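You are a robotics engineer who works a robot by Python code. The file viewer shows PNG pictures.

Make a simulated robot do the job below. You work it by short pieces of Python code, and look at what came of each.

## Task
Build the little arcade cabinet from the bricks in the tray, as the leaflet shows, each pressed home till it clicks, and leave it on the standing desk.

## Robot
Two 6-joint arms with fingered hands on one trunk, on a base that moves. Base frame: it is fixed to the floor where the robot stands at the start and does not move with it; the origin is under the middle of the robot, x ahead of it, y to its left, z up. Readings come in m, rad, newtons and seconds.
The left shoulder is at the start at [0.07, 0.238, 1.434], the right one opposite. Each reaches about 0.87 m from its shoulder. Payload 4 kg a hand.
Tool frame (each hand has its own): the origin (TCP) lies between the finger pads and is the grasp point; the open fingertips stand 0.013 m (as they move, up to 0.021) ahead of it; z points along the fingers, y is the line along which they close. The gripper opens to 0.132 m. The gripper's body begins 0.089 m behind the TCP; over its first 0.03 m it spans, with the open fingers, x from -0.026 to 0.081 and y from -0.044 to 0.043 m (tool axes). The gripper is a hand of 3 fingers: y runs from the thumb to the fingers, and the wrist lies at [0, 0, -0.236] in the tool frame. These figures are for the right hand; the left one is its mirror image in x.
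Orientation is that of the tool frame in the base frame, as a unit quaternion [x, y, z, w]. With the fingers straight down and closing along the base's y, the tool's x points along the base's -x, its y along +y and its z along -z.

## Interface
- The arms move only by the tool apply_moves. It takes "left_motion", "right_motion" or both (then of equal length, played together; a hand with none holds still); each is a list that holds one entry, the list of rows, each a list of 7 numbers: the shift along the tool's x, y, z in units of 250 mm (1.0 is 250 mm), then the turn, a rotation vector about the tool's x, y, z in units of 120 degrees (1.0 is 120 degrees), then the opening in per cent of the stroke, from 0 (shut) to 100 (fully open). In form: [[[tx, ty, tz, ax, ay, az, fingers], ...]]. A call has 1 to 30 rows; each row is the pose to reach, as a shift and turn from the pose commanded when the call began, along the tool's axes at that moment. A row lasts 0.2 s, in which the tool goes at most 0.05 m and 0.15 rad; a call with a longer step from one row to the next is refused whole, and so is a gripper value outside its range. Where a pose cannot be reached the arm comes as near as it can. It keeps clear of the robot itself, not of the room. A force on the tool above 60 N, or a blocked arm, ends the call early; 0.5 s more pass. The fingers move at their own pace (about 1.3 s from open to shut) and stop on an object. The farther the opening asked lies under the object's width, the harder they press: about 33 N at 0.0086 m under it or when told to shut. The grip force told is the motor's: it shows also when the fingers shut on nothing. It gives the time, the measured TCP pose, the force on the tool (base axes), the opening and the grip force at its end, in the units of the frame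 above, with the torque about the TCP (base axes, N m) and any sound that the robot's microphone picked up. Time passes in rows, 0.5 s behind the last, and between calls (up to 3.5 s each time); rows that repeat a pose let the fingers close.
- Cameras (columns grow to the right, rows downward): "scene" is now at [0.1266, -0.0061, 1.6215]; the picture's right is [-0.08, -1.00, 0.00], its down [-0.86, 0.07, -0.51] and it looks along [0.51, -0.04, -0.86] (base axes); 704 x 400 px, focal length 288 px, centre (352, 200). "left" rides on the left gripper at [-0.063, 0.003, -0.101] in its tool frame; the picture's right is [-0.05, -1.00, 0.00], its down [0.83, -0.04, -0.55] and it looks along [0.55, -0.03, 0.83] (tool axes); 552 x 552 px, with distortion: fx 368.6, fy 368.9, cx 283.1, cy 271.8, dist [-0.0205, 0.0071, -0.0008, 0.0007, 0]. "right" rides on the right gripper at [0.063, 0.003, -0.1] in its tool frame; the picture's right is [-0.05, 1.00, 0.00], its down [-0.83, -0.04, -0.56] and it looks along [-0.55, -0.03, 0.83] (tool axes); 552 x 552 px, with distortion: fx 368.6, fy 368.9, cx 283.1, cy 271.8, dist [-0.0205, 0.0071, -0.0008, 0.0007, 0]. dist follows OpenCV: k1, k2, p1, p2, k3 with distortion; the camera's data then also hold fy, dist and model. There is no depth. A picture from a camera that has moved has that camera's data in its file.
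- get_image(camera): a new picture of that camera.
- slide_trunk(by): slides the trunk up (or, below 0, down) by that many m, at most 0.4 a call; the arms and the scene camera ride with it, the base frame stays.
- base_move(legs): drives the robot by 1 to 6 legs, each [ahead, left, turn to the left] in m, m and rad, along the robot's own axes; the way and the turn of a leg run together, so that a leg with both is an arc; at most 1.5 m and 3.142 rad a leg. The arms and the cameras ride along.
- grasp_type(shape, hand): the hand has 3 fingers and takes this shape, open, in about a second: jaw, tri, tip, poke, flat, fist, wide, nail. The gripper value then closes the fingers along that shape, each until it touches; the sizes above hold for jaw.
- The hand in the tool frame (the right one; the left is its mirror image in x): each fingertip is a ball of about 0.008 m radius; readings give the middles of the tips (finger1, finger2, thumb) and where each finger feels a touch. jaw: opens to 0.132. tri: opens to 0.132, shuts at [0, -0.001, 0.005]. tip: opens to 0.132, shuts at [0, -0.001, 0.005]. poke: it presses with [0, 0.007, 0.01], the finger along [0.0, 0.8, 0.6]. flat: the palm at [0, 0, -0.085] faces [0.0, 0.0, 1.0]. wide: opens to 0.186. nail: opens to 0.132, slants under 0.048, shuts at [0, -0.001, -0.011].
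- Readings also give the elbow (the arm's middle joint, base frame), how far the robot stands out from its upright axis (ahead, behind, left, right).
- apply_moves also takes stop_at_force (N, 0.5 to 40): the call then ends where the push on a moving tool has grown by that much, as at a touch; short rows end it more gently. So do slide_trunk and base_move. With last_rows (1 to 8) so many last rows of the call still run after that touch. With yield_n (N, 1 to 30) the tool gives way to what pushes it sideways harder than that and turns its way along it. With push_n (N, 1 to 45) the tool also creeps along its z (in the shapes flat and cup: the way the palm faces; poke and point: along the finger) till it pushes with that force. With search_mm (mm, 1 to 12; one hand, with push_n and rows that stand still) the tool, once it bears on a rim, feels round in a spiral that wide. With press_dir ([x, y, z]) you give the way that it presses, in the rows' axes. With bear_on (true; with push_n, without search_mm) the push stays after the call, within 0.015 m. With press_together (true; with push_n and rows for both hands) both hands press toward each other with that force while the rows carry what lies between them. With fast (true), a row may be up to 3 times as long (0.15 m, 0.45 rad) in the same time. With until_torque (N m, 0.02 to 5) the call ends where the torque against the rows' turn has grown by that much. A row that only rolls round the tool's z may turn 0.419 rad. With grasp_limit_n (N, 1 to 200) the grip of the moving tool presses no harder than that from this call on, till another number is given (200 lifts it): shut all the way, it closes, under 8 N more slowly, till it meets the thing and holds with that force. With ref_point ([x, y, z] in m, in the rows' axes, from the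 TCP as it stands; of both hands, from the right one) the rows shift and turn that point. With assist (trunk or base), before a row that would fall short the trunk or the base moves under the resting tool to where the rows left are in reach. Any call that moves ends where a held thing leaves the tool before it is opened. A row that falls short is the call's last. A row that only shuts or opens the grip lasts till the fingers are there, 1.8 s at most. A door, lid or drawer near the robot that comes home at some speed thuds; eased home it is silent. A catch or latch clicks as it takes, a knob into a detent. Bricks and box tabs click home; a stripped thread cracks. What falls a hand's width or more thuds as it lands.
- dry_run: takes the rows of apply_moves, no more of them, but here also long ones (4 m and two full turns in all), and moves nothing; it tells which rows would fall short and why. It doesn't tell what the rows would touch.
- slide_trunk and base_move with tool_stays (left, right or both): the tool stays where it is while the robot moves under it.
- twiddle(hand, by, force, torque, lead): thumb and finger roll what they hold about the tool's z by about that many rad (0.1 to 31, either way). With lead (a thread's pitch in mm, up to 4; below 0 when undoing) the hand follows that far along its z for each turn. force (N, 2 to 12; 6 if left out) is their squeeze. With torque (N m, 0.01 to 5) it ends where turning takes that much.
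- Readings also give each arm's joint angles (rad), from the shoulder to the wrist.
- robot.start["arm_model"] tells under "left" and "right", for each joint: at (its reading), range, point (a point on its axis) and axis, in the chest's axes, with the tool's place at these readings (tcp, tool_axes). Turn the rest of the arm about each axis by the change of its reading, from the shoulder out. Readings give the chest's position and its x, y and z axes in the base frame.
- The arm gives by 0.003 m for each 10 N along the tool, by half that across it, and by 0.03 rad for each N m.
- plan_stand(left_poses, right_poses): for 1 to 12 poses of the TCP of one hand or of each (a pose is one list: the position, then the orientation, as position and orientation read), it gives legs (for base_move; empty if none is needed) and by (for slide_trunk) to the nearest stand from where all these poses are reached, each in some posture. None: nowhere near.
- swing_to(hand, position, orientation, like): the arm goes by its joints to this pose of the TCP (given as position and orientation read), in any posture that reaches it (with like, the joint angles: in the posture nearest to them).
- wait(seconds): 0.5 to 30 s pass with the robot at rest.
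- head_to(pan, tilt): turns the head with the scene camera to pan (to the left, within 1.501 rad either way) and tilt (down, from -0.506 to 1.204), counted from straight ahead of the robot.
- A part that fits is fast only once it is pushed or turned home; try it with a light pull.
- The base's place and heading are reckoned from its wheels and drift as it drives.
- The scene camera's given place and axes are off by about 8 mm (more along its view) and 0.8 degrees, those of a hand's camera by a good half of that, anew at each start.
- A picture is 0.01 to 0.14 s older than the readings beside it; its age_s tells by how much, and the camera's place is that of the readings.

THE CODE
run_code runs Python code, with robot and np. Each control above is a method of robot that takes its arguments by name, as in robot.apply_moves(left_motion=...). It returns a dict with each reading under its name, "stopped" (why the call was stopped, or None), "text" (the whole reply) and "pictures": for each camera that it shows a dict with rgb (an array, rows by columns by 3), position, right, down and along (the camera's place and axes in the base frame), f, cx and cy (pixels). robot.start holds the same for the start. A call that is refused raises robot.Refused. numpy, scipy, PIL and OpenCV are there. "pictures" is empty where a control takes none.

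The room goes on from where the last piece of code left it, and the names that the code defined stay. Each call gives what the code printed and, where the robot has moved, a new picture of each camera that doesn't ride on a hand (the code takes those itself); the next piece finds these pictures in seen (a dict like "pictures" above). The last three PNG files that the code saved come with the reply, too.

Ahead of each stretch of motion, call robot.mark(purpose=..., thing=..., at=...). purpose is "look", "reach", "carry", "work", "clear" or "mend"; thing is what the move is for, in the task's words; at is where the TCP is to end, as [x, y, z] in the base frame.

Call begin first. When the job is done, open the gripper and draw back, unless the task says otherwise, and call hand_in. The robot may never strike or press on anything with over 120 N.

Request:
begin()

```text
The code runs in /workdir/runs/start0.
time: 0.0
left_position: [0.5686, 0.1563, 1.038]
left_orientation: [0.001, 1.0, 0.0, -0.001]
left_ft_force: [0.0, 0.8, 0.2]
left_wrist_torque: [-0.01, -0.04, -0.03]
left_gripper_width: 0.1318
left_grasp_force: 0.1
left_shape: jaw
left_fingertips: [[-0.0121, 0.0744, 0.0046], [0.0116, 0.0739, 0.005], [-0.0004, -0.0756, 0.0041]]
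left_joint angles: [0.559, -0.199, 0.0, 1.393, -0.182, -1.953, 1.609]
left_elbow: [0.2632, 0.1749, 1.1821]
right_position: [0.3967, -0.2109, 0.9779]
right_orientation: [0.0, 1.0, 0.0, -0.001]
right_ft_force: [0.3, 0.2, -0.2]
right_wrist_torque: [0.02, 0.01, 0.01]
right_gripper_width: 0.1317
right_grasp_force: 0.0
right_shape: jaw
right_fingertips: [[0.0113, 0.0734, 0.0052], [-0.0117, 0.0741, 0.0043], [-0.0002, -0.0747, 0.0042]]
right_joint angles: [-0.021, -0.129, 0.0, 2.011, -0.141, -1.986, -1.63]
right_elbow: [0.0924, -0.1996, 1.1128]
trunk travel left (down, up): [-0.88, 0.06]
robot x, y, heading: [-0.0011, -0.0027, -0.001]
stands out: [0.655, 0.235, 0.302, 0.299]
chest position: [0.0045, -0.0013, 1.4345]
chest axes: [[1.0, 0.0, -0.0024], [0.0, 1.0, 0.0001], [0.0024, -0.0001, 1.0]]
head pan, tilt: [-0.08, 1.033]
at 0 s; pictures: scene
```

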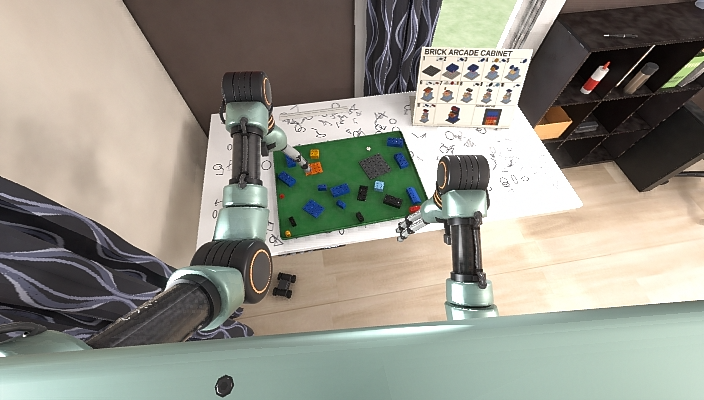

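```python
from PIL import Image
import numpy as np, cv2
print(robot.start.keys())
print(robot.start['text'])
print(robot.start['arm_model'])
def save(im,name,scale=1):
    a=im['rgb'] if isinstance(im,dict) else im
    I=Image.fromarray(a)
    if scale!=1: I=I.resize((int(I.width*scale),int(I.height*scale)),Image.LANCZOS)
    I.save(name)
ims={}
for c in ['scene','left','right']:
    r=robot.get_image(camera=c)
    ims[c]=r['pictures'][c]
    print(c,{k:v for k,v in ims[c].items() if k!='rgb'})
save(ims['scene'],'scene0.png',2)
save(ims['left'],'left0.png',2)
save(ims['right'],'right0.png',2)
```

```text
dict_keys(['stopped', 'text', 'time', 'left_position', 'left_orientation', 'left_ft_force', 'left_wrist_torque', 'left_gripper_width', 'left_grasp_force', 'left_shape', 'left_fingertips', 'left_joint angles', 'left_elbow', 'right_position', 'right_orientation', 'right_ft_force', 'right_wrist_torque', 'right_gripper_width', 'right_grasp_force', 'right_shape', 'right_fingertips', 'right_joint angles', 'right_elbow', 'trunk travel left (down, up)', 'robot x, y, heading', 'stands out', 'chest position', 'chest axes', 'head pan, tilt', 'pictures', 'arm_model'])
time: 0.0
left_position: [0.5686, 0.1563, 1.038]
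left_orientation: [0.001, 1.0, 0.0, -0.001]
left_ft_force: [0.0, 0.8, 0.2]
left_wrist_torque: [-0.01, -0.04, -0.03]
left_gripper_width: 0.1318
left_grasp_force: 0.1
left_shape: jaw
left_fingertips: [[-0.0121, 0.0744, 0.0046], [0.0116, 0.0739, 0.005], [-0.0004, -0.0756, 0.0041]]
left_joint angles: [0.559, -0.199, 0.0, 1.393, -0.182, -1.953, 1.609]
left_elbow: [0.2632, 0.1749, 1.1821]
right_position: [0.3967, -0.2109, 0.9779]
right_orientation: [0.0, 1.0, 0.0, -0.001]
right_ft_force: [0.3, 0.2, -0.2]
right_wrist_torque: [0.02, 0.01, 0.01]
right_gripper_width: 0.1317
right_grasp_force: 0.0
right_shape: jaw
right_fingertips: [[0.0113, 0.0734, 0.0052], [-0.0117, 0.0741, 0.0043], [-0.0002, -0.0747, 0.0042]]
right_joint angles: [-0.021, -0.129, 0.0, 2.011, -0.141, -1.986, -1.63]
right_elbow: [0.0924, -0.1996, 1.1128]
trunk travel left (down, up): [-0.88, 0.06]
robot x, y, heading: [-0.0011, -0.0027, -0.001]
stands out: [0.655, 0.235, 0.302, 0.299]
chest position: [0.0045, -0.0013, 1.4345]
chest axes: [[1.0, 0.0, -0.0024], [0.0, 1.0, 0.0001], [0.0024, -0.0001, 1.0]]
head pan, tilt: [-0.08, 1.033]
{'left': {'at': [0.55781, -0.19879, 0.0, 1.39295, -0.18151, -1.95267, 1.60902], 'range': [[-1.15192, 2.96706], [-0.40143, 2.56563], [0.0, 0.0], [0.03491, 2.51327], [-2.86234, 2.86234], [-2.00713, 2.00713], [-3.00197, 3.00197]], 'point': [[0.0666, 0.1681, 0.0006], [0.0666, 0.2379, 0.0006], [0.1167, 0.2189, -0.0793], [0.2589, 0.1745, -0.2497], [0.3632, 0.1652, -0.2391], [0.5619, 0.1577, -0.1584], [0.5621, 0.1577, -0.2134]], 'axis': [[0.0, -1.0, 0.0001], [0.8472, 0.0001, 0.5313], [0.0, 0.0, 0.0], [-0.1049, -0.9803, 0.1674], [-0.926, 0.0349, -0.376], [-0.0377, -0.9993, 0.0001], [-0.0036, 0.0003, 1.0]], 'slides': [False, False, False, False, False, False, False], 'tcp': [0.5627, 0.1577, -0.3947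], 'tool_axes': [[-1.0, -0.0006, -0.0036], [-0.0006, 1.0, -0.0003], [0.0036, -0.0003, -1.0]]}, 'right': {'at': [-0.02025, -0.12881, 0.0, 2.01114, -0.14067, -1.98584, -1.63049], 'range': [[-1.15192, 2.96706], [-0.40143, 2.56563], [0.0, 0.0], [0.03491, 2.51327], [-2.86234, 2.86234], [-2.00713, 2.00713], [-3.00197, 3.00197]], 'point': [[0.0666, -0.1677, 0.0006], [0.0666, -0.2375, 0.0006], [0.0649, -0.2252, -0.0947], [0.0908, -0.1964, -0.3178], [0.1952, -0.1984, -0.3038], [0.3908, -0.2102, -0.2166], [0.391, -0.2102, -0.2716]], 'axis': [[0.0, -1.0, 0.0001], [-0.9998, 0.0, 0.0179], [0.0, 0.0, 0.0], [-0.0023, -0.9917, -0.1282], [0.912, -0.0547, 0.4065], [-0.0598, -0.9982, -0.0001], [0.0036, -0.0001, -1.0]], 'slides': [False, False, False, False, False, False, False], 'tcp': [0.3917, -0.2102, -0.4529], 'tool_axes': [[-1.0, 0.0001, -0.0036], [0.0001, 1.0, -0.0001], [0.0036, -0.0001, -1.0]]}}
scene {'position': array([ 0.1266, -0.0061,  1.6215]), 'right': array([-8.000e-02, -9.968e-01,  1.000e-04]), 'down': array([-0.8571,  0.0687, -0.5105]), 'along': array([ 0.5088, -0.0409, -0.8599]), 'f': 287.7, 'cx': 352.0, 'cy': 200.0, 'age_s': 0.037}
left {'position': array([0.6318, 0.1608, 1.1379]), 'right': array([ 0.0527, -0.9986, -0.0015]), 'down': array([-0.8294, -0.0446,  0.5568]), 'along': array([-0.5562, -0.0281, -0.8306]), 'f': 368.6, 'cx': 283.1, 'cy': 271.8, 'fy': 368.9, 'dist': array([-0.0205,  0.0071, -0.0008,  0.0007,  0.    ]), 'model': 'radial', 'age_s': 0.037}
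right {'position': array([ 0.3344, -0.2076,  1.079 ]), 'right': array([5.220e-02, 9.986e-01, 2.000e-04]), 'down': array([ 0.8316, -0.0437,  0.5537]), 'along': array([ 0.5529, -0.0287, -0.8327]), 'f': 368.6, 'cx': 283.1, 'cy': 271.8, 'fy': 368.9, 'dist': array([-0.0205,  0.0071, -0.0008,  0.0007,  0.    ]), 'model': 'radial', 'age_s': 0.029}
at 0 s; pictures: scene0.png, left0.png, right0.png
```

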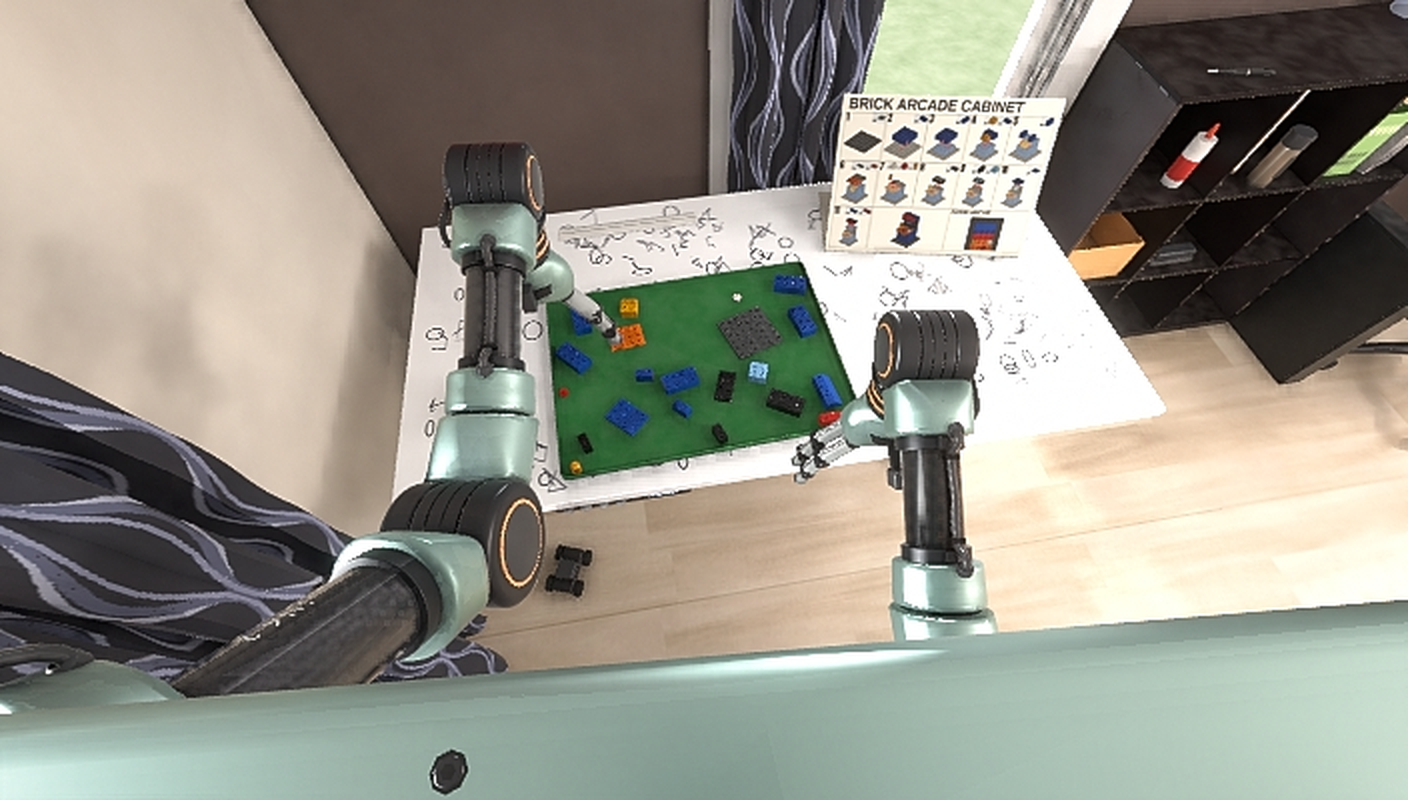

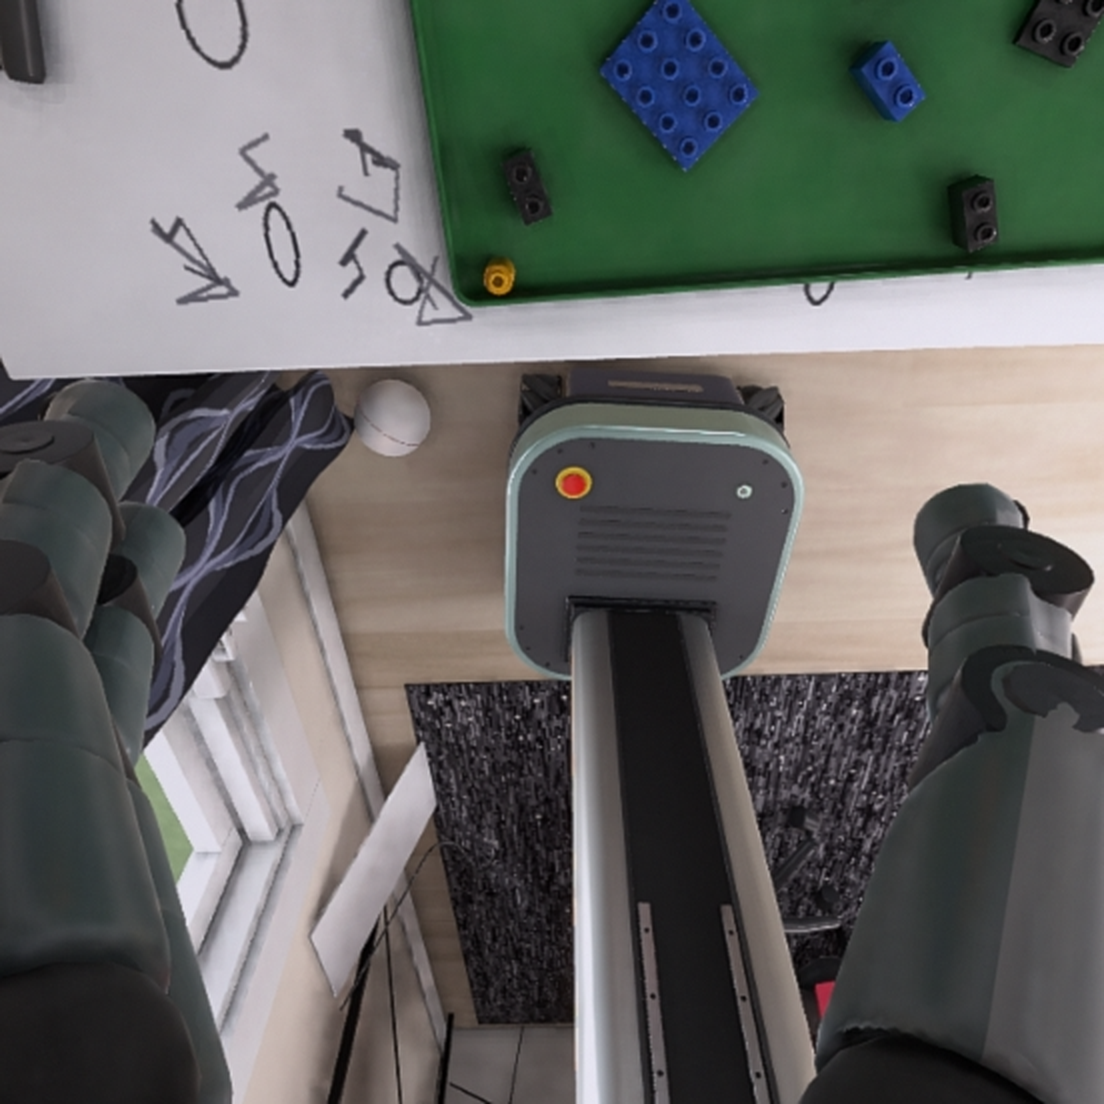

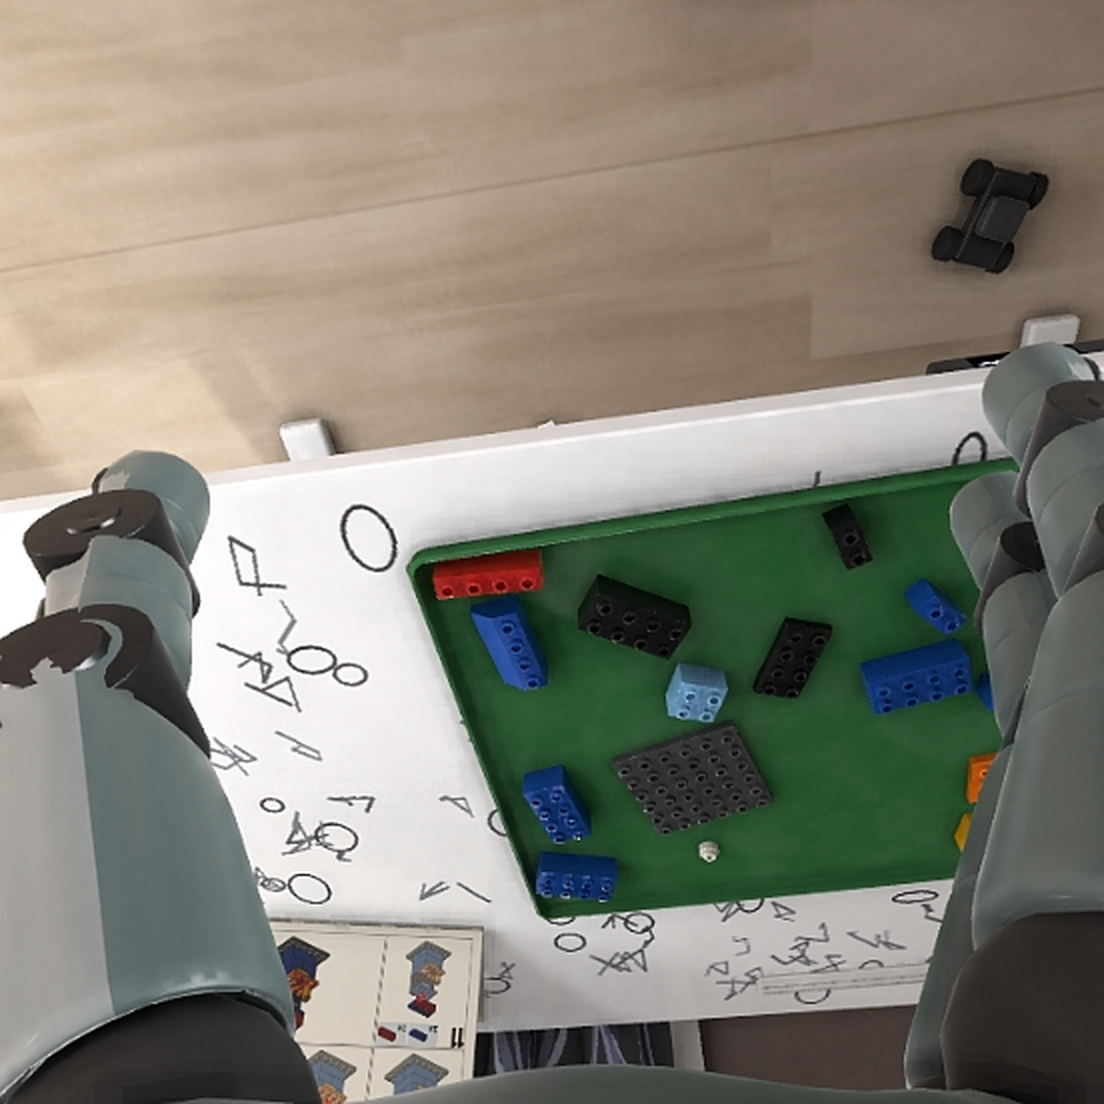

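```python
def avg(cam,n=8):
    L=[robot.get_image(camera=cam)['pictures'][cam] for _ in range(n)]
    d=dict(L[-1]); d['rgb']=np.clip(np.mean([l['rgb'].astype(float) for l in L],0)+.5,0,255).astype(np.uint8)
    return d
S0=avg('scene'); 
def crop(im,x0,y0,x1,y1,s,name):
    a=im['rgb'] if isinstance(im,dict) else im
    Image.fromarray(a[y0:y1,x0:x1]).resize((int((x1-x0)*s),int((y1-y0)*s)),Image.BICUBIC).save(name)
crop(S0,405,40,540,135,9,'a.png')
crop(S0,265,120,440,250,7,'b.png')
```

```text
at 0 s; pictures: a.png, b.png
```

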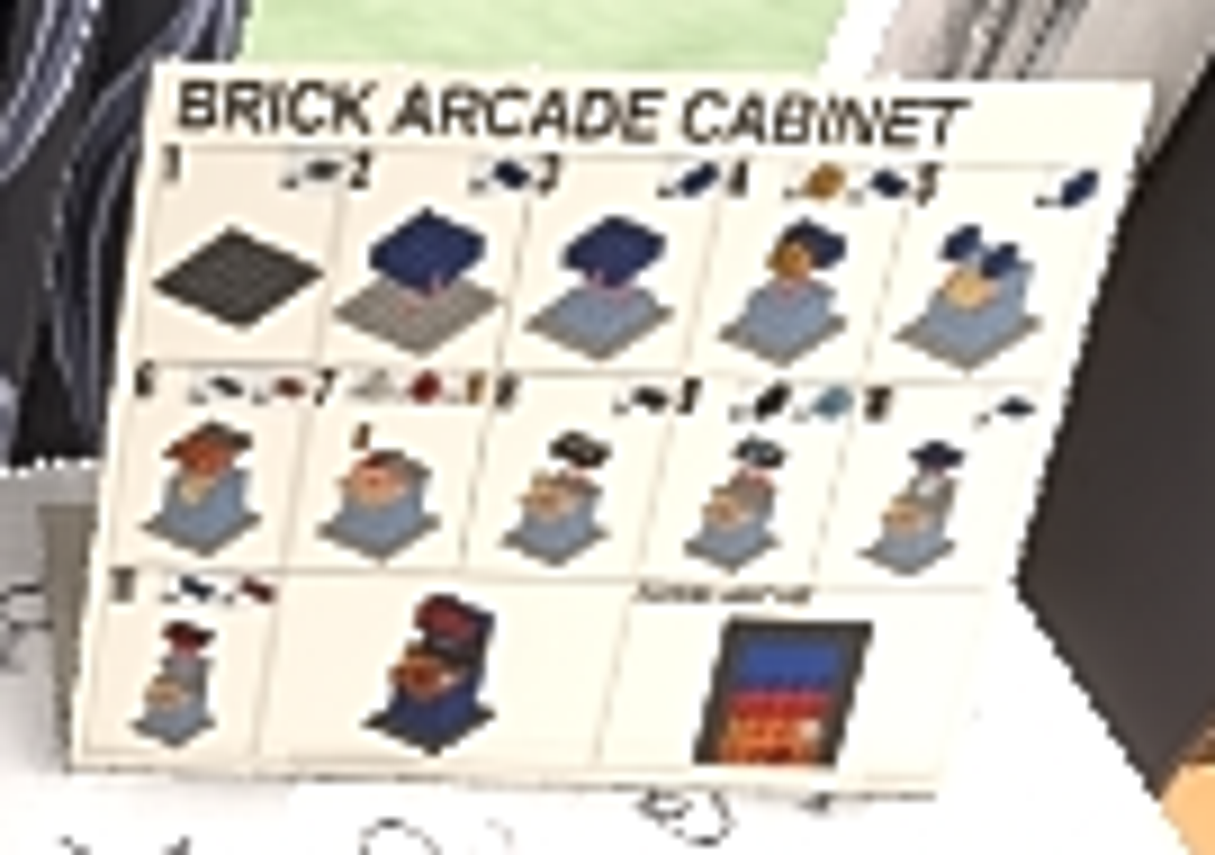

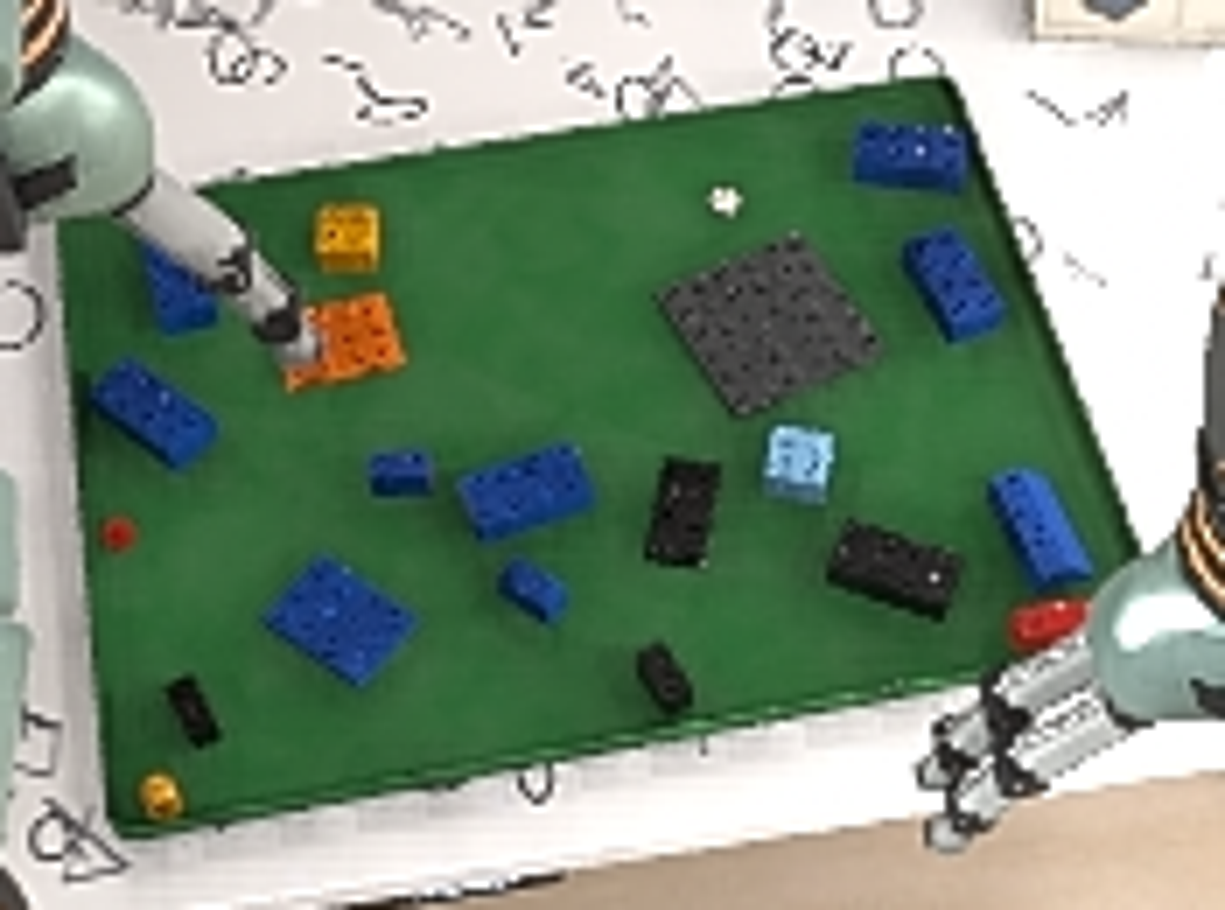

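```python
from scipy.spatial.transform import Rotation as Rot
def camK(c):
    return np.array([[c['f'],0,c['cx']],[0,c.get('fy',c['f']),c['cy']],[0,0,1.]]), np.array(c.get('dist',np.zeros(5)),float)
def camR(c):
    R=np.array([c['right'],c['down'],c['along']],float).T
    U,_,Vt=np.linalg.svd(R); return U@Vt
def ray(c,uv):
    K,d=camK(c); uv=np.array(uv,float).reshape(-1,1,2)
    n=cv2.undistortPoints(uv,K,d).reshape(-1,2)
    v=np.c_[n,np.ones(len(n))]@camR(c).T
    return v/np.linalg.norm(v,axis=1,keepdims=True)
def onz(c,uv,z):
    v=ray(c,uv); p=np.array(c['position']); t=(z-p[2])/v[:,2]
    o=p+v*t[:,None]
    return o[0] if np.ndim(uv)==1 else o
def proj(c,P):
    K,d=camK(c); P2=np.array(P,float).reshape(-1,3)
    q=(P2-np.array(c['position']))@camR(c)
    x=q[:,0]/q[:,2]; y=q[:,1]/q[:,2]; r2=x*x+y*y
    k1,k2,p1,p2,k3=d
    rad=1+k1*r2+k2*r2*r2+k3*r2**3
    xd=x*rad+2*p1*x*y+p2*(r2+2*x*x); yd=y*rad+p1*(r2+2*y*y)+2*p2*x*y
    o=np.c_[K[0,0]*xd+K[0,2],K[1,1]*yd+K[1,2]]
    return o[0] if np.ndim(P)==1 else o
def tri(obs):
    A=np.zeros((3,3));b=np.zeros(3)
    for c,uv in obs:
        v=ray(c,uv)[0];M=np.eye(3)-np.outer(v,v);A+=M;b+=M@np.array(c['position'])
    P=np.linalg.solve(A,b)
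    return P,[np.round(proj(c,P)-np.array(uv),1) for c,uv in obs]
np.set_printoptions(precision=4,suppress=True,linewidth=160)
L0=avg('left');R0=avg('right')
sc=lambda x,y:(265+x/7-.5,120+y/7-.5)
h=lambda x,y:(x/2-.5,y/2-.5)
print('black 1x2',tri([(S0,sc(665,670)),(L0,h(983,217)),(R0,h(851,548))]))
print('blue 1x2',tri([(S0,sc(533,585)),(L0,h(895,82)),(R0,h(940,612))]))
print('white',tri([(S0,sc(725,200)),(R0,h(709,853))]))
print('yellow',tri([(S0,sc(158,795)),(L0,h(498,280))]))
print('plate corners')
for a,b in [((655,295),(773,800)),((795,232),(665,835)),((882,345),(612,760)),((740,415),(730,722))]:
    print(tri([(S0,sc(*a)),(R0,h(*b))]))
lf=lambda x,y:(405+x/9-.5,40+y/9-.5)
print('leaflet bl',tri([(S0,lf(72,768)),(R0,h(484,927))]))
```

```text
black 1x2 (array([ 0.5776, -0.0611,  0.7358]), [array([-2.1,  2.7]), array([ 8.8, -3.5]), array([-1.4,  3.4])])
blue 1x2 (array([0.632 , 0.0013, 0.733 ]), [array([-2.1,  2.8]), array([ 7.8, -3.5]), array([-2.2,  4.7])])
white (array([ 0.8932, -0.1263,  0.7189]), [array([-1.7,  1.7]), array([-4.1,  4.2])])
yellow (array([0.5336, 0.1843, 0.7469]), [array([-2.3,  0.4]), array([ 7.3, -1.2])])
plate corners
(array([ 0.8243, -0.0803,  0.7213]), [array([-1.5,  1.9]), array([-3.7,  4.8])])
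(array([ 0.8664, -0.1635,  0.7189]), [array([-1.8,  1.6]), array([-4.4,  4.2])])
(array([ 0.7937, -0.2046,  0.7025]), [array([-2. ,  1.8]), array([-5. ,  4.7])])
(array([ 0.7394, -0.119 ,  0.7192]), [array([-1.5,  2.1]), array([-4. ,  5.7])])
leaflet bl (array([ 1.0316, -0.3353,  0.6976]), [array([-2.5,  1.1]), array([-5.6,  2.8])])
at 0 s; pictures: none, as the robot has not moved
```

```python
Z=0.705
s2=lambda x,y:(x/2-.5,y/2-.5)
for n,p in dict(desk_fr=(1166,412),desk_br=(1010,172),desk_bl=(421,229),desk_f=(548,513),desk_l=(393,490),leaf_bl=(826,251),leaf_br=(1018,257),tray_fl=(563,478),tray_br=(803,262),tray_bl=(547,303)).items():
    print(n,onz(S0,s2(*p),Z))
for n,p in dict(desk1=(10,378),desk2=(1100,345),tray_fl=(458,303),tray_f=(1100,258),tray_l=(412,0)).items(): print('L',n,onz(L0,h(*p),Z))
for n,p in dict(desk1=(0,515),desk2=(980,378),tray_fr=(410,555),tray_br=(540,918),leaf=(484,927),leaf2=(270,915)).items(): print('R',n,onz(R0,h(*p),Z))
print('feet',onz(R0,h(305,425),0.03),onz(R0,h(1050,318),0.03),onz(R0,h(990,215),0.03))
print('base',[onz(L0,h(*p),0.3) for p in [(510,440),(800,460),(650,420)]])
# leaflet plane: assume bottom corners on desk, top corners directly above the same lateral lines
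bl=onz(S0,lf(72,768),Z);br=onz(S0,lf(937,795),Z)
u=(br-bl)/np.linalg.norm(br-bl);print(bl,br,np.linalg.norm(br-bl))
for p,b in [(lf(155,62),bl),(lf(1152,85),br)]:
    v=ray(S0,p)[0];o=S0['position'];t=((b-o)@u)/(v@u);print(o+t*v)
```

```text
desk_fr [ 0.5781 -0.8896  0.705 ]
desk_br [ 1.2537 -0.8388  0.705 ]
desk_bl [1.169  0.5517 0.705 ]
desk_f [0.4742 0.2274 0.705 ]
desk_l [0.5362 0.4919 0.705 ]
leaf_bl [ 1.0288 -0.3446  0.705 ]
leaf_br [ 0.9777 -0.7577  0.705 ]
tray_fl [0.5352 0.2055 0.705 ]
tray_br [ 1.0004 -0.2889  0.705 ]
tray_bl [0.929 0.256 0.705]
L desk1 [0.4473 0.4983 0.705 ]
L desk2 [ 0.5033 -0.1664  0.705 ]
L tray_fl [0.5071 0.2184 0.705 ]
L tray_f [ 0.5522 -0.1438  0.705 ]
L tray_l [0.6492 0.2365 0.705 ]
R desk1 [ 0.5439 -0.5593  0.705 ]
R desk2 [0.4881 0.0044 0.705 ]
R tray_fr [ 0.5854 -0.3176  0.705 ]
R tray_br [ 0.9961 -0.2675  0.705 ]
R leaf [ 1.009  -0.3211  0.705 ]
R leaf2 [ 0.9799 -0.5173  0.705 ]
feet [ 0.7881 -0.6374  0.03  ] [0.6797 0.4648 0.03  ] [0.5373 0.3429 0.03  ]
base [array([0.224 , 0.2122, 0.3   ]), array([ 0.2158, -0.1564,  0.3   ]), array([0.2602, 0.0405, 0.3   ])]
[ 1.0298 -0.3448  0.705 ] [ 0.9786 -0.7585  0.705 ] 0.4168589462519577
[ 1.1907 -0.3647  0.9616]
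[ 1.1232 -0.7764  0.9725]
at 0 s; pictures: none, as the robot has not moved
```

```python
from scipy.optimize import least_squares
AM=robot.start['arm_model']
def fk(hand,q,full=False):
    m=AM[hand];R=np.eye(3);t=np.zeros(3);pts=[]
    for i in range(7):
        a=np.array(m['axis'][i]);p=np.array(m['point'][i])
        pts.append(R@p+t)
        if np.linalg.norm(a)<.5: continue
        Ri=Rot.from_rotvec(a/np.linalg.norm(a)*(q[i]-m['at'][i])).as_matrix()
        t=R@(p-Ri@p)+t;R=R@Ri
    P=R@np.array(m['tcp'])+t;Rt=R@np.array(m['tool_axes']).T
    return (P,Rt,pts) if full else (P,Rt)
def Rz(a): return Rot.from_rotvec([0,0,a]).as_matrix()
def Rdown(yaw):  # yaw 0: as at the start
    return Rz(yaw)@np.diag([-1.,1,-1])
def ik(hand,P,R,stand,q0=None):
    # stand: x,y,heading,chest z
    Rc=Rz(stand[2]);c=np.array([stand[0],stand[1],stand[3]])+Rc@np.array([0.0056,0.0014,0])
    Pl=Rc.T@(np.array(P)-c);Rl=Rc.T@R
    m=AM[hand];idx=[0,1,3,4,5,6];rg=np.array(m['range'])[idx]
    if q0 is None: q0=m['at']
    def f(x):
        q=np.zeros(7);q[idx]=x;p,r=fk(hand,q)
        return np.r_[p-Pl,0.2*Rot.from_matrix(r@Rl.T).as_rotvec()]
    x0=np.clip(np.array(q0)[idx],rg[:,0]+1e-3,rg[:,1]-1e-3)
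    s=least_squares(f,x0,bounds=(rg[:,0],rg[:,1]))
    q=np.zeros(7);q[idx]=s.x
    return q,np.linalg.norm(s.fun),np.minimum(s.x-rg[:,0],rg[:,1]-s.x)
P,R,pts=fk('right',AM['right']['at'],True);print(P,np.array(pts))
print(np.linalg.norm(pts[3]-pts[1]),np.linalg.norm(pts[5]-pts[3]))
pieces_px=dict(b24a=(908,150),b24b=(953,278),b24c=(525,485),b24d=(153,408),b24e=(175,280),b14=(1037,520),r14=(1062,620),k24=(893,562),kp24=(682,510),lb22=(799,455),base=(768,322),white=(725,200),y22=(346,230),op34=(338,342),b12a=(400,466),b12b=(533,585),bp34=(338,618),k12a=(665,672),k12b=(192,708),red=(118,533),yel=(158,795))
rough={k:onz(S0,sc(*v),0.72)+np.array([-0.015,0.01,0]) for k,v in pieces_px.items()}
for k,v in rough.items(): print(k,v)
# room
print('wall/floor left',[onz(S0,s2(*p),0) for p in [(415,275),(400,400),(505,665),(470,620)]])
print('L curtain',[onz(L0,h(*p),0) for p in [(350,430),(330,375),(300,505),(392,418),(400,800)]])
```

```text
[ 0.3917 -0.2102 -0.4529] [[ 0.0666 -0.1677  0.0006]
 [ 0.0666 -0.2375  0.0006]
 [ 0.0649 -0.2252 -0.0947]
 [ 0.0908 -0.1964 -0.3178]
 [ 0.1952 -0.1984 -0.3038]
 [ 0.3908 -0.2102 -0.2166]
 [ 0.391  -0.2102 -0.2716]]
0.32195249649598934 0.31690989255622803
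b24a [ 0.9152 -0.2364  0.72  ]
b24b [ 0.8177 -0.247   0.72  ]
b24c [0.6973 0.0036 0.72  ]
b24d [0.7634 0.203  0.72  ]
b24e [0.8516 0.1937 0.72  ]
b14 [ 0.6538 -0.2643  0.72  ]
r14 [ 0.5931 -0.2657  0.72  ]
k24 [ 0.6343 -0.1847  0.72  ]
kp24 [ 0.6749 -0.0783  0.72  ]
lb22 [ 0.7047 -0.1444  0.72  ]
base [ 0.795  -0.1385  0.72  ]
white [ 0.8855 -0.1241  0.72  ]
y22 [0.8805 0.0965 0.72  ]
op34 [0.8003 0.1019 0.72  ]
b12a [0.7147 0.0697 0.72  ]
b12b [0.6355 0.003  0.72  ]
bp34 [0.6239 0.1038 0.72  ]
k12a [ 0.5795 -0.0603  0.72  ]
k12b [0.5782 0.177  0.72  ]
red [0.6844 0.2184 0.72  ]
yel [0.532  0.1923 0.72  ]
wall/floor left [array([1.7236, 0.9614, 0.    ]), array([ 1.1699,  0.9138, -0.    ]), array([0.3391, 0.4935, 0.    ]), array([0.4577, 0.5974, 0.    ])]
L curtain [array([0.0824, 0.5007, 0.    ]), array([0.1783, 0.5224, 0.    ]), array([-0.0705,  0.6073,  0.    ]), array([0.1081, 0.4279, 0.    ]), array([-0.8993,  0.4896,  0.    ])]
at 0 s; pictures: none, as the robot has not moved
```

```python
import itertools
L1=0.322;L2=0.317
def margin(W,stand,tz=np.array([0,0,-1.])):
    # analytic: wrist point W -> margins (reach, roll, wrist pitch)
    Rc=Rz(stand[2]);S=np.array([stand[0],stand[1],stand[3]])+Rc@np.array([0.072,-0.2362,0])
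    d=Rc.T@(W-S);D=np.linalg.norm(d)
    m1=0.625-D
    a=(D*D+L1*L1-L2*L2)/(2*L1)
    m2=0.385*a-d[1]
    if m1<0 or m2<0: return min(m1,m2)
    s2_=d[1]/a
    if s2_<-0.97: return -0.01
    c2=np.sqrt(1-s2_**2);b=np.sqrt(max(D*D-a*a,0))
    q1=np.arctan2(d[0],-d[2])-np.arctan2(b,a*c2)
    E=L1*np.array([c2*np.sin(q1),s2_,-c2*np.cos(q1)])
    f=(d-E)/L2
    # wrist pitch measured against the forearm axis
    ang=np.arccos(np.clip(f@(Rc.T@tz),-1,1))
    return min(m1,m2,(2.007-0.1-ang)*0.3)
pts_=[np.array([v[0],v[1],z+0.236]) for v in rough.values() for z in (0.715,0.80)]
site=np.array([0.67,-0.43])
pts_+=[np.array([site[0],site[1],z+0.236]) for z in (0.715,0.92)]
res=[]
for x,y,th,z in itertools.product(np.arange(0.15,0.29,0.02),np.arange(-0.1,0.16,0.025),np.arange(0,0.9,0.1),np.arange(1.15,1.45,0.025)):
    st=(x,y,th,z);m=1
    for W in pts_:
        m=min(m,margin(W,st))
        if m<-0.03:break
    res.append((m,st))
res.sort(key=lambda r:-r[0])
for r in res[:15]:print(np.round(r[0],3),np.round(r[1],3))
for th in np.arange(0,0.9,0.1):
    for xm in (0.2,0.24,0.28):
        r=[r for r in res if abs(r[1][2]-th)<1e-6 and r[1][0]<=xm][0];print(np.round(r[0],3),np.round(r[1],3),end=' | ')
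    print()
```

```text
-0.01 [0.17  0.025 0.8   1.25 ]
-0.01 [0.17 0.05 0.8  1.25]
-0.01 [0.19  0.025 0.8   1.3  ]
-0.01 [0.19  0.05  0.8   1.275]
-0.01 [0.19  0.075 0.8   1.25 ]
-0.01 [0.19  0.075 0.8   1.275]
-0.01 [0.19 0.1  0.8  1.25]
-0.01 [0.21  0.075 0.8   1.3  ]
-0.01 [0.21 0.1  0.8  1.25]
-0.01 [0.21  0.1   0.8   1.275]
-0.01 [0.21  0.125 0.8   1.25 ]
-0.01 [0.21  0.125 0.8   1.275]
-0.01 [0.21 0.15 0.7  1.25]
-0.01 [0.21 0.15 0.8  1.25]
-0.01 [0.23  0.125 0.8   1.275]
-0.058 [ 0.19 -0.    0.    1.15] | -0.032 [0.23  0.125 0.    1.15 ] | -0.03 [ 0.25  -0.05   0.     1.225] | 
-0.036 [ 0.19 -0.    0.1   1.15] | -0.03 [0.21  0.075 0.1   1.175] | -0.03 [0.21  0.075 0.1   1.175] | 
-0.031 [0.19  0.125 0.2   1.15 ] | -0.03 [0.23  0.075 0.2   1.2  ] | -0.03 [0.25  0.075 0.2   1.275] | 
-0.03 [ 0.19 -0.    0.3   1.2 ] | -0.03 [0.21  0.15  0.3   1.225] | -0.03 [0.21  0.15  0.3   1.225] | 
-0.03 [ 0.19  -0.1    0.4    1.275] | -0.03 [ 0.19  -0.1    0.4    1.275] | -0.03 [ 0.25  -0.05   0.4    1.225] | 
-0.03 [0.19  0.1   0.5   1.225] | -0.03 [0.23  0.1   0.5   1.325] | -0.03 [0.23  0.1   0.5   1.325] | 
-0.019 [0.19  0.15  0.6   1.225] | -0.019 [0.19  0.15  0.6   1.225] | -0.019 [0.19  0.15  0.6   1.225] | 
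-0.015 [0.19  0.125 0.7   1.25 ] | -0.01 [0.21 0.15 0.7  1.25] | -0.01 [0.21 0.15 0.7  1.25] | 
-0.01 [0.17  0.025 0.8   1.25 ] | -0.01 [0.17  0.025 0.8   1.25 ] | -0.01 [0.17  0.025 0.8   1.25 ] |
at 0 s; pictures: none, as the robot has not moved
```

```python
def search(pts_,zs,xr=np.arange(0.16,0.33,0.02),yr=np.arange(-0.05,0.31,0.025),tr=np.arange(0,1.0,0.1),var=False):
    res=[]
    for x,y,th in itertools.product(xr,yr,tr):
        if var:
            m=1
            for W in pts_:
                m=min(m,max(margin(W,(x,y,th,z)) for z in zs))
                if m<-0.005:m=-1;break
            res.append((m,(x,y,th,0)))
        else:
            for z in zs:
                m=1
                for W in pts_:
                    m=min(m,margin(W,(x,y,th,z)))
                    if m<-0.005:m=-1;break
                res.append((m,(x,y,th,z)))
    res.sort(key=lambda r:-r[0]);return res
pp=[np.array([v[0],v[1],z+0.236]) for v in rough.values() for z in (0.715,0.78)]
inplace=[np.array([0.795,-0.1385,z+0.236]) for z in (0.715,0.90)]
res=search(pp+inplace,np.arange(1.15,1.42,0.03))
print('in place, fixed trunk')
for r in res[:8]:print(np.round(r[0],3),np.round(r[1],3))
print('limited y')
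for r in [r for r in res if r[1][1]<=0.1 and r[1][0]<=0.27][:8]:print(np.round(r[0],3),np.round(r[1],3))
res=search(pp+[np.array([0.67,-0.41,z+0.236]) for z in (0.715,0.90)],np.arange(1.12,1.42,0.04),var=True)
print('desk, var trunk')
for r in res[:8]:print(np.round(r[0],3),np.round(r[1],3))
res=search(pp+[np.array([0.67,-0.41,z+0.236]) for z in (0.715,0.90)],np.arange(1.15,1.42,0.03))
print('desk, fixed trunk')
for r in res[:8]:print(np.round(r[0],3),np.round(r[1],3))
```

```text
in place, fixed trunk
-1 [ 0.16 -0.05  0.    1.15]
-1 [ 0.16 -0.05  0.    1.18]
-1 [ 0.16 -0.05  0.    1.21]
-1 [ 0.16 -0.05  0.    1.24]
-1 [ 0.16 -0.05  0.    1.27]
-1 [ 0.16 -0.05  0.    1.3 ]
-1 [ 0.16 -0.05  0.    1.33]
-1 [ 0.16 -0.05  0.    1.36]
limited y
-1 [ 0.16 -0.05  0.    1.15]
-1 [ 0.16 -0.05  0.    1.18]
-1 [ 0.16 -0.05  0.    1.21]
-1 [ 0.16 -0.05  0.    1.24]
-1 [ 0.16 -0.05  0.    1.27]
-1 [ 0.16 -0.05  0.    1.3 ]
-1 [ 0.16 -0.05  0.    1.33]
-1 [ 0.16 -0.05  0.    1.36]
desk, var trunk
0.038 [0.24  0.075 0.9   0.   ]
0.037 [0.24  0.175 0.7   0.   ]
0.036 [0.26  0.125 0.9   0.   ]
0.036 [0.28 0.15 0.9  0.  ]
0.035 [0.26 0.15 0.8  0.  ]
0.033 [0.28 0.2  0.7  0.  ]
0.032 [0.24 0.1  0.9  0.  ]
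0.032 [0.26  0.175 0.7   0.   ]
desk, fixed trunk
-1 [ 0.16 -0.05  0.    1.15]
-1 [ 0.16 -0.05  0.    1.18]
-1 [ 0.16 -0.05  0.    1.21]
-1 [ 0.16 -0.05  0.    1.24]
-1 [ 0.16 -0.05  0.    1.27]
-1 [ 0.16 -0.05  0.    1.3 ]
-1 [ 0.16 -0.05  0.    1.33]
-1 [ 0.16 -0.05  0.    1.36]
at 0 s; pictures: none, as the robot has not moved
```

```python
def marginL(W,st):
    return margin(np.array([W[0],-W[1],W[2]]),(st[0],-st[1],-st[2],st[3]))
def zrange(P,st3,mg=0.012,f=marginL):
    zs=[z for z in np.arange(1.0,1.5,0.01) if min(f(np.array([P[0],P[1],zz+0.236]),(*st3,z)) for zz in P[2])>mg]
    return (round(min(zs),2),round(max(zs),2)) if zs else None
items={k:(v[0],v[1],(0.715,0.77)) for k,v in rough.items()}
items['site_low']=(0.66,0.34,(0.715,0.80));items['site_hi']=(0.66,0.34,(0.80,0.90))
best=[]
for x,y,th in itertools.product(np.arange(0.24,0.37,0.02),np.arange(-0.4,-0.09,0.03),np.arange(-0.6,0.11,0.1)):
    r={}
    for k,P in items.items():
        r[k]=zrange(P,(x,y,th))
        if r[k] is None:break
    else:
        gap=min(v[1] for v in r.values())-max(v[0] for v in r.values())
        best.append((gap,(x,y,th),r))
best.sort(key=lambda b:-b[0])
for b in best[:25]:print(round(b[0],2),np.round(b[1],2))
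print(best[0][2])
```

```text
-0.06 [ 0.34 -0.25 -0.6 ]
-0.06 [ 0.32 -0.22 -0.6 ]
-0.06 [ 0.34 -0.22 -0.6 ]
-0.07 [ 0.32 -0.25 -0.6 ]
-0.07 [ 0.36 -0.28 -0.6 ]
-0.08 [ 0.3  -0.25 -0.6 ]
-0.08 [ 0.3  -0.22 -0.6 ]
-0.08 [ 0.32 -0.28 -0.6 ]
-0.08 [ 0.32 -0.25 -0.5 ]
-0.08 [ 0.34 -0.28 -0.6 ]
-0.08 [ 0.34 -0.25 -0.5 ]
-0.08 [ 0.36 -0.28 -0.5 ]
-0.08 [ 0.36 -0.25 -0.6 ]
-0.08 [ 0.36 -0.31 -0.6 ]
-0.08 [ 0.36 -0.22 -0.6 ]
-0.09 [ 0.34 -0.28 -0.4 ]
-0.09 [ 0.34 -0.31 -0.6 ]
-0.09 [ 0.36 -0.25 -0.5 ]
-0.1 [ 0.3  -0.25 -0.5 ]
-0.1 [ 0.32 -0.19 -0.6 ]
-0.1 [ 0.36 -0.28 -0.4 ]
-0.1 [ 0.34 -0.19 -0.6 ]
-0.1 [ 0.36 -0.34 -0.6 ]
-0.11 [ 0.28 -0.22 -0.6 ]
-0.11 [ 0.3  -0.19 -0.6 ]
{'b24a': (np.float64(1.21), np.float64(1.4)), 'b24b': (np.float64(1.24), np.float64(1.47)), 'b24c': (np.float64(1.29), np.float64(1.49)), 'b24d': (np.float64(1.33), np.float64(1.43)), 'b24e': (np.float64(1.31), np.float64(1.38)), 'b14': (np.float64(1.31), np.float64(1.49)), 'r14': (np.float64(1.41), np.float64(1.49)), 'k24': (np.float64(1.19), np.float64(1.49)), 'kp24': (np.float64(1.21), np.float64(1.49)), 'lb22': (np.float64(1.06), np.float64(1.49)), 'base': (np.float64(1.04), np.float64(1.49)), 'white': (np.float64(1.09), np.float64(1.45)), 'y22': (np.float64(1.28), np.float64(1.41)), 'op34': (np.float64(1.32), np.float64(1.46)), 'b12a': (np.float64(1.32), np.float64(1.49)), 'b12b': (np.float64(1.27), np.float64(1.49)), 'bp34': (np.float64(1.31), np.float64(1.49)), 'k12a': (np.float64(1.19), np.float64(1.49)), 'k12b': (np.float64(1.31), np.float64(1.49)), 'red': (np.float64(1.33), np.float64(1.45)), 'yel': (np.float64(1.28), np.float64(1.49)), 'site_low': (np.float64(1.32), np.float64(1.36)), 'site_hi': (np.float64(1.42), np.float64(1.44))}
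at 0 s; pictures: none, as the robot has not moved
```

```python
order=['base','b24a','b24b','b24c','b24d','b24e','y22','b12a','b12b','kp24','op34','white','red','yel','k24','k12a','k12b','lb22','bp34','b14','r14','site_low','site_hi']
items['site_low']=(0.70,0.335,(0.715,0.80));items['site_hi']=(0.70,0.335,(0.80,0.89))
sts=[(0.30,-0.30,-0.1),(0.30,-0.27,-0.2),(0.30,-0.25,-0.3),(0.28,-0.2,-0.4),(0.33,-0.3,-0.2),(0.33,-0.28,-0.3),(0.26,-0.2,-0.5)]
print(' '*9,sts)
for k in order:
    print(k.ljust(9),*[str(None if (r:=zrange(items[k],s,0.008)) is None else (float(r[0]),float(r[1]))).ljust(16) for s in sts])
# the robot's own column in the left picture
print([onz(L0,h(*p),0.32) for p in [(570,600),(715,605)]])
```

```text
[(0.3, -0.3, -0.1), (0.3, -0.27, -0.2), (0.3, -0.25, -0.3), (0.28, -0.2, -0.4), (0.33, -0.3, -0.2), (0.33, -0.28, -0.3), (0.26, -0.2, -0.5)]
base      (1.22, 1.41)     (1.22, 1.43)     (1.23, 1.44)     (1.23, 1.43)     (1.23, 1.45)     (1.23, 1.47)     (1.22, 1.44)    
b24a      (1.12, 1.23)     (1.14, 1.26)     (1.16, 1.29)     (1.14, 1.27)     (1.17, 1.32)     (1.19, 1.34)     (1.15, 1.27)    
b24b      (1.18, 1.36)     (1.19, 1.37)     (1.2, 1.39)      (1.2, 1.37)      (1.21, 1.41)     (1.22, 1.42)     (1.21, 1.38)    
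b24c      (1.19, 1.48)     (1.15, 1.49)     (1.11, 1.49)     (1.08, 1.49)     (1.14, 1.49)     (1.19, 1.49)     (1.18, 1.49)    
b24d      (1.03, 1.36)     (1.17, 1.39)     (1.24, 1.41)     (1.26, 1.42)     (1.22, 1.39)     (1.27, 1.41)     (1.29, 1.42)    
b24e      (1.1, 1.26)      (1.08, 1.31)     (1.05, 1.34)     (1.14, 1.36)     (1.02, 1.32)     (1.16, 1.35)     (1.2, 1.35)     
y22       (1.14, 1.29)     (1.14, 1.33)     (1.11, 1.35)     (1.1, 1.36)      (1.12, 1.35)     (1.05, 1.37)     (1.0, 1.36)     
b12a      (1.08, 1.45)     (1.12, 1.47)     (1.2, 1.49)      (1.2, 1.49)      (1.2, 1.48)      (1.25, 1.49)     (1.25, 1.49)    
b12b      (1.01, 1.49)     (1.12, 1.49)     (1.17, 1.49)     (1.14, 1.49)     (1.2, 1.49)      (1.22, 1.49)     (1.2, 1.49)     
kp24      (1.23, 1.49)     (1.23, 1.49)     (1.22, 1.49)     (1.23, 1.49)     (1.21, 1.49)     (1.18, 1.49)     (1.19, 1.49)    
op34      (1.15, 1.38)     (1.1, 1.4)       (1.1, 1.42)      (1.14, 1.43)     (1.08, 1.42)     (1.19, 1.44)     (1.21, 1.43)    
white     (1.17, 1.32)     (1.19, 1.34)     (1.2, 1.36)      (1.19, 1.36)     (1.2, 1.38)      (1.21, 1.4)      (1.18, 1.36)    
red       (1.21, 1.41)     (1.26, 1.43)     (1.3, 1.45)      (1.31, 1.46)     (1.29, 1.43)     (1.32, 1.44)     (1.32, 1.45)    
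yel       (1.31, 1.49)     (1.32, 1.49)     (1.33, 1.49)     (1.32, 1.49)     (1.33, 1.49)     (1.33, 1.49)     (1.32, 1.49)    
k24       (1.31, 1.49)     (1.31, 1.49)     (1.29, 1.49)     (1.3, 1.49)      (1.28, 1.49)     (1.26, 1.49)     (1.22, 1.49)    
k12a      (1.2, 1.49)      (1.19, 1.49)     (1.18, 1.49)     (1.2, 1.49)      (1.12, 1.49)     (1.14, 1.49)     (1.14, 1.49)    
k12b      (1.29, 1.48)     (1.31, 1.49)     (1.32, 1.49)     (1.32, 1.49)     (1.32, 1.49)     (1.33, 1.49)     (1.33, 1.49)    
lb22      (1.23, 1.47)     (1.23, 1.48)     (1.23, 1.49)     (1.24, 1.49)     (1.23, 1.49)     (1.23, 1.49)     (1.23, 1.49)    
bp34      (1.22, 1.49)     (1.25, 1.49)     (1.28, 1.49)     (1.27, 1.49)     (1.29, 1.49)     (1.3, 1.49)      (1.29, 1.49)    
b14       (1.44, 1.47)     (1.43, 1.48)     (1.41, 1.48)     (1.4, 1.47)      (1.42, 1.49)     (1.4, 1.49)      (1.29, 1.47)    
r14       (1.48, 1.49)     (1.49, 1.49)     (1.47, 1.49)     (1.47, 1.49)     (1.47, 1.49)     (1.46, 1.49)     (1.4, 1.49)     
site_low  (1.21, 1.3)      (1.28, 1.33)     (1.32, 1.36)     (1.34, 1.39)     (1.29, 1.32)     (1.32, 1.34)     (1.34, 1.37)    
site_hi   (1.3, 1.38)      (1.37, 1.42)     (1.41, 1.44)     (1.43, 1.47)     (1.38, 1.41)     (1.41, 1.43)     (1.43, 1.46)    
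[array([-0.0093,  0.1243,  0.32  ]), array([-0.0073, -0.0809,  0.32  ])]
at 0 s; pictures: none, as the robot has not moved
```

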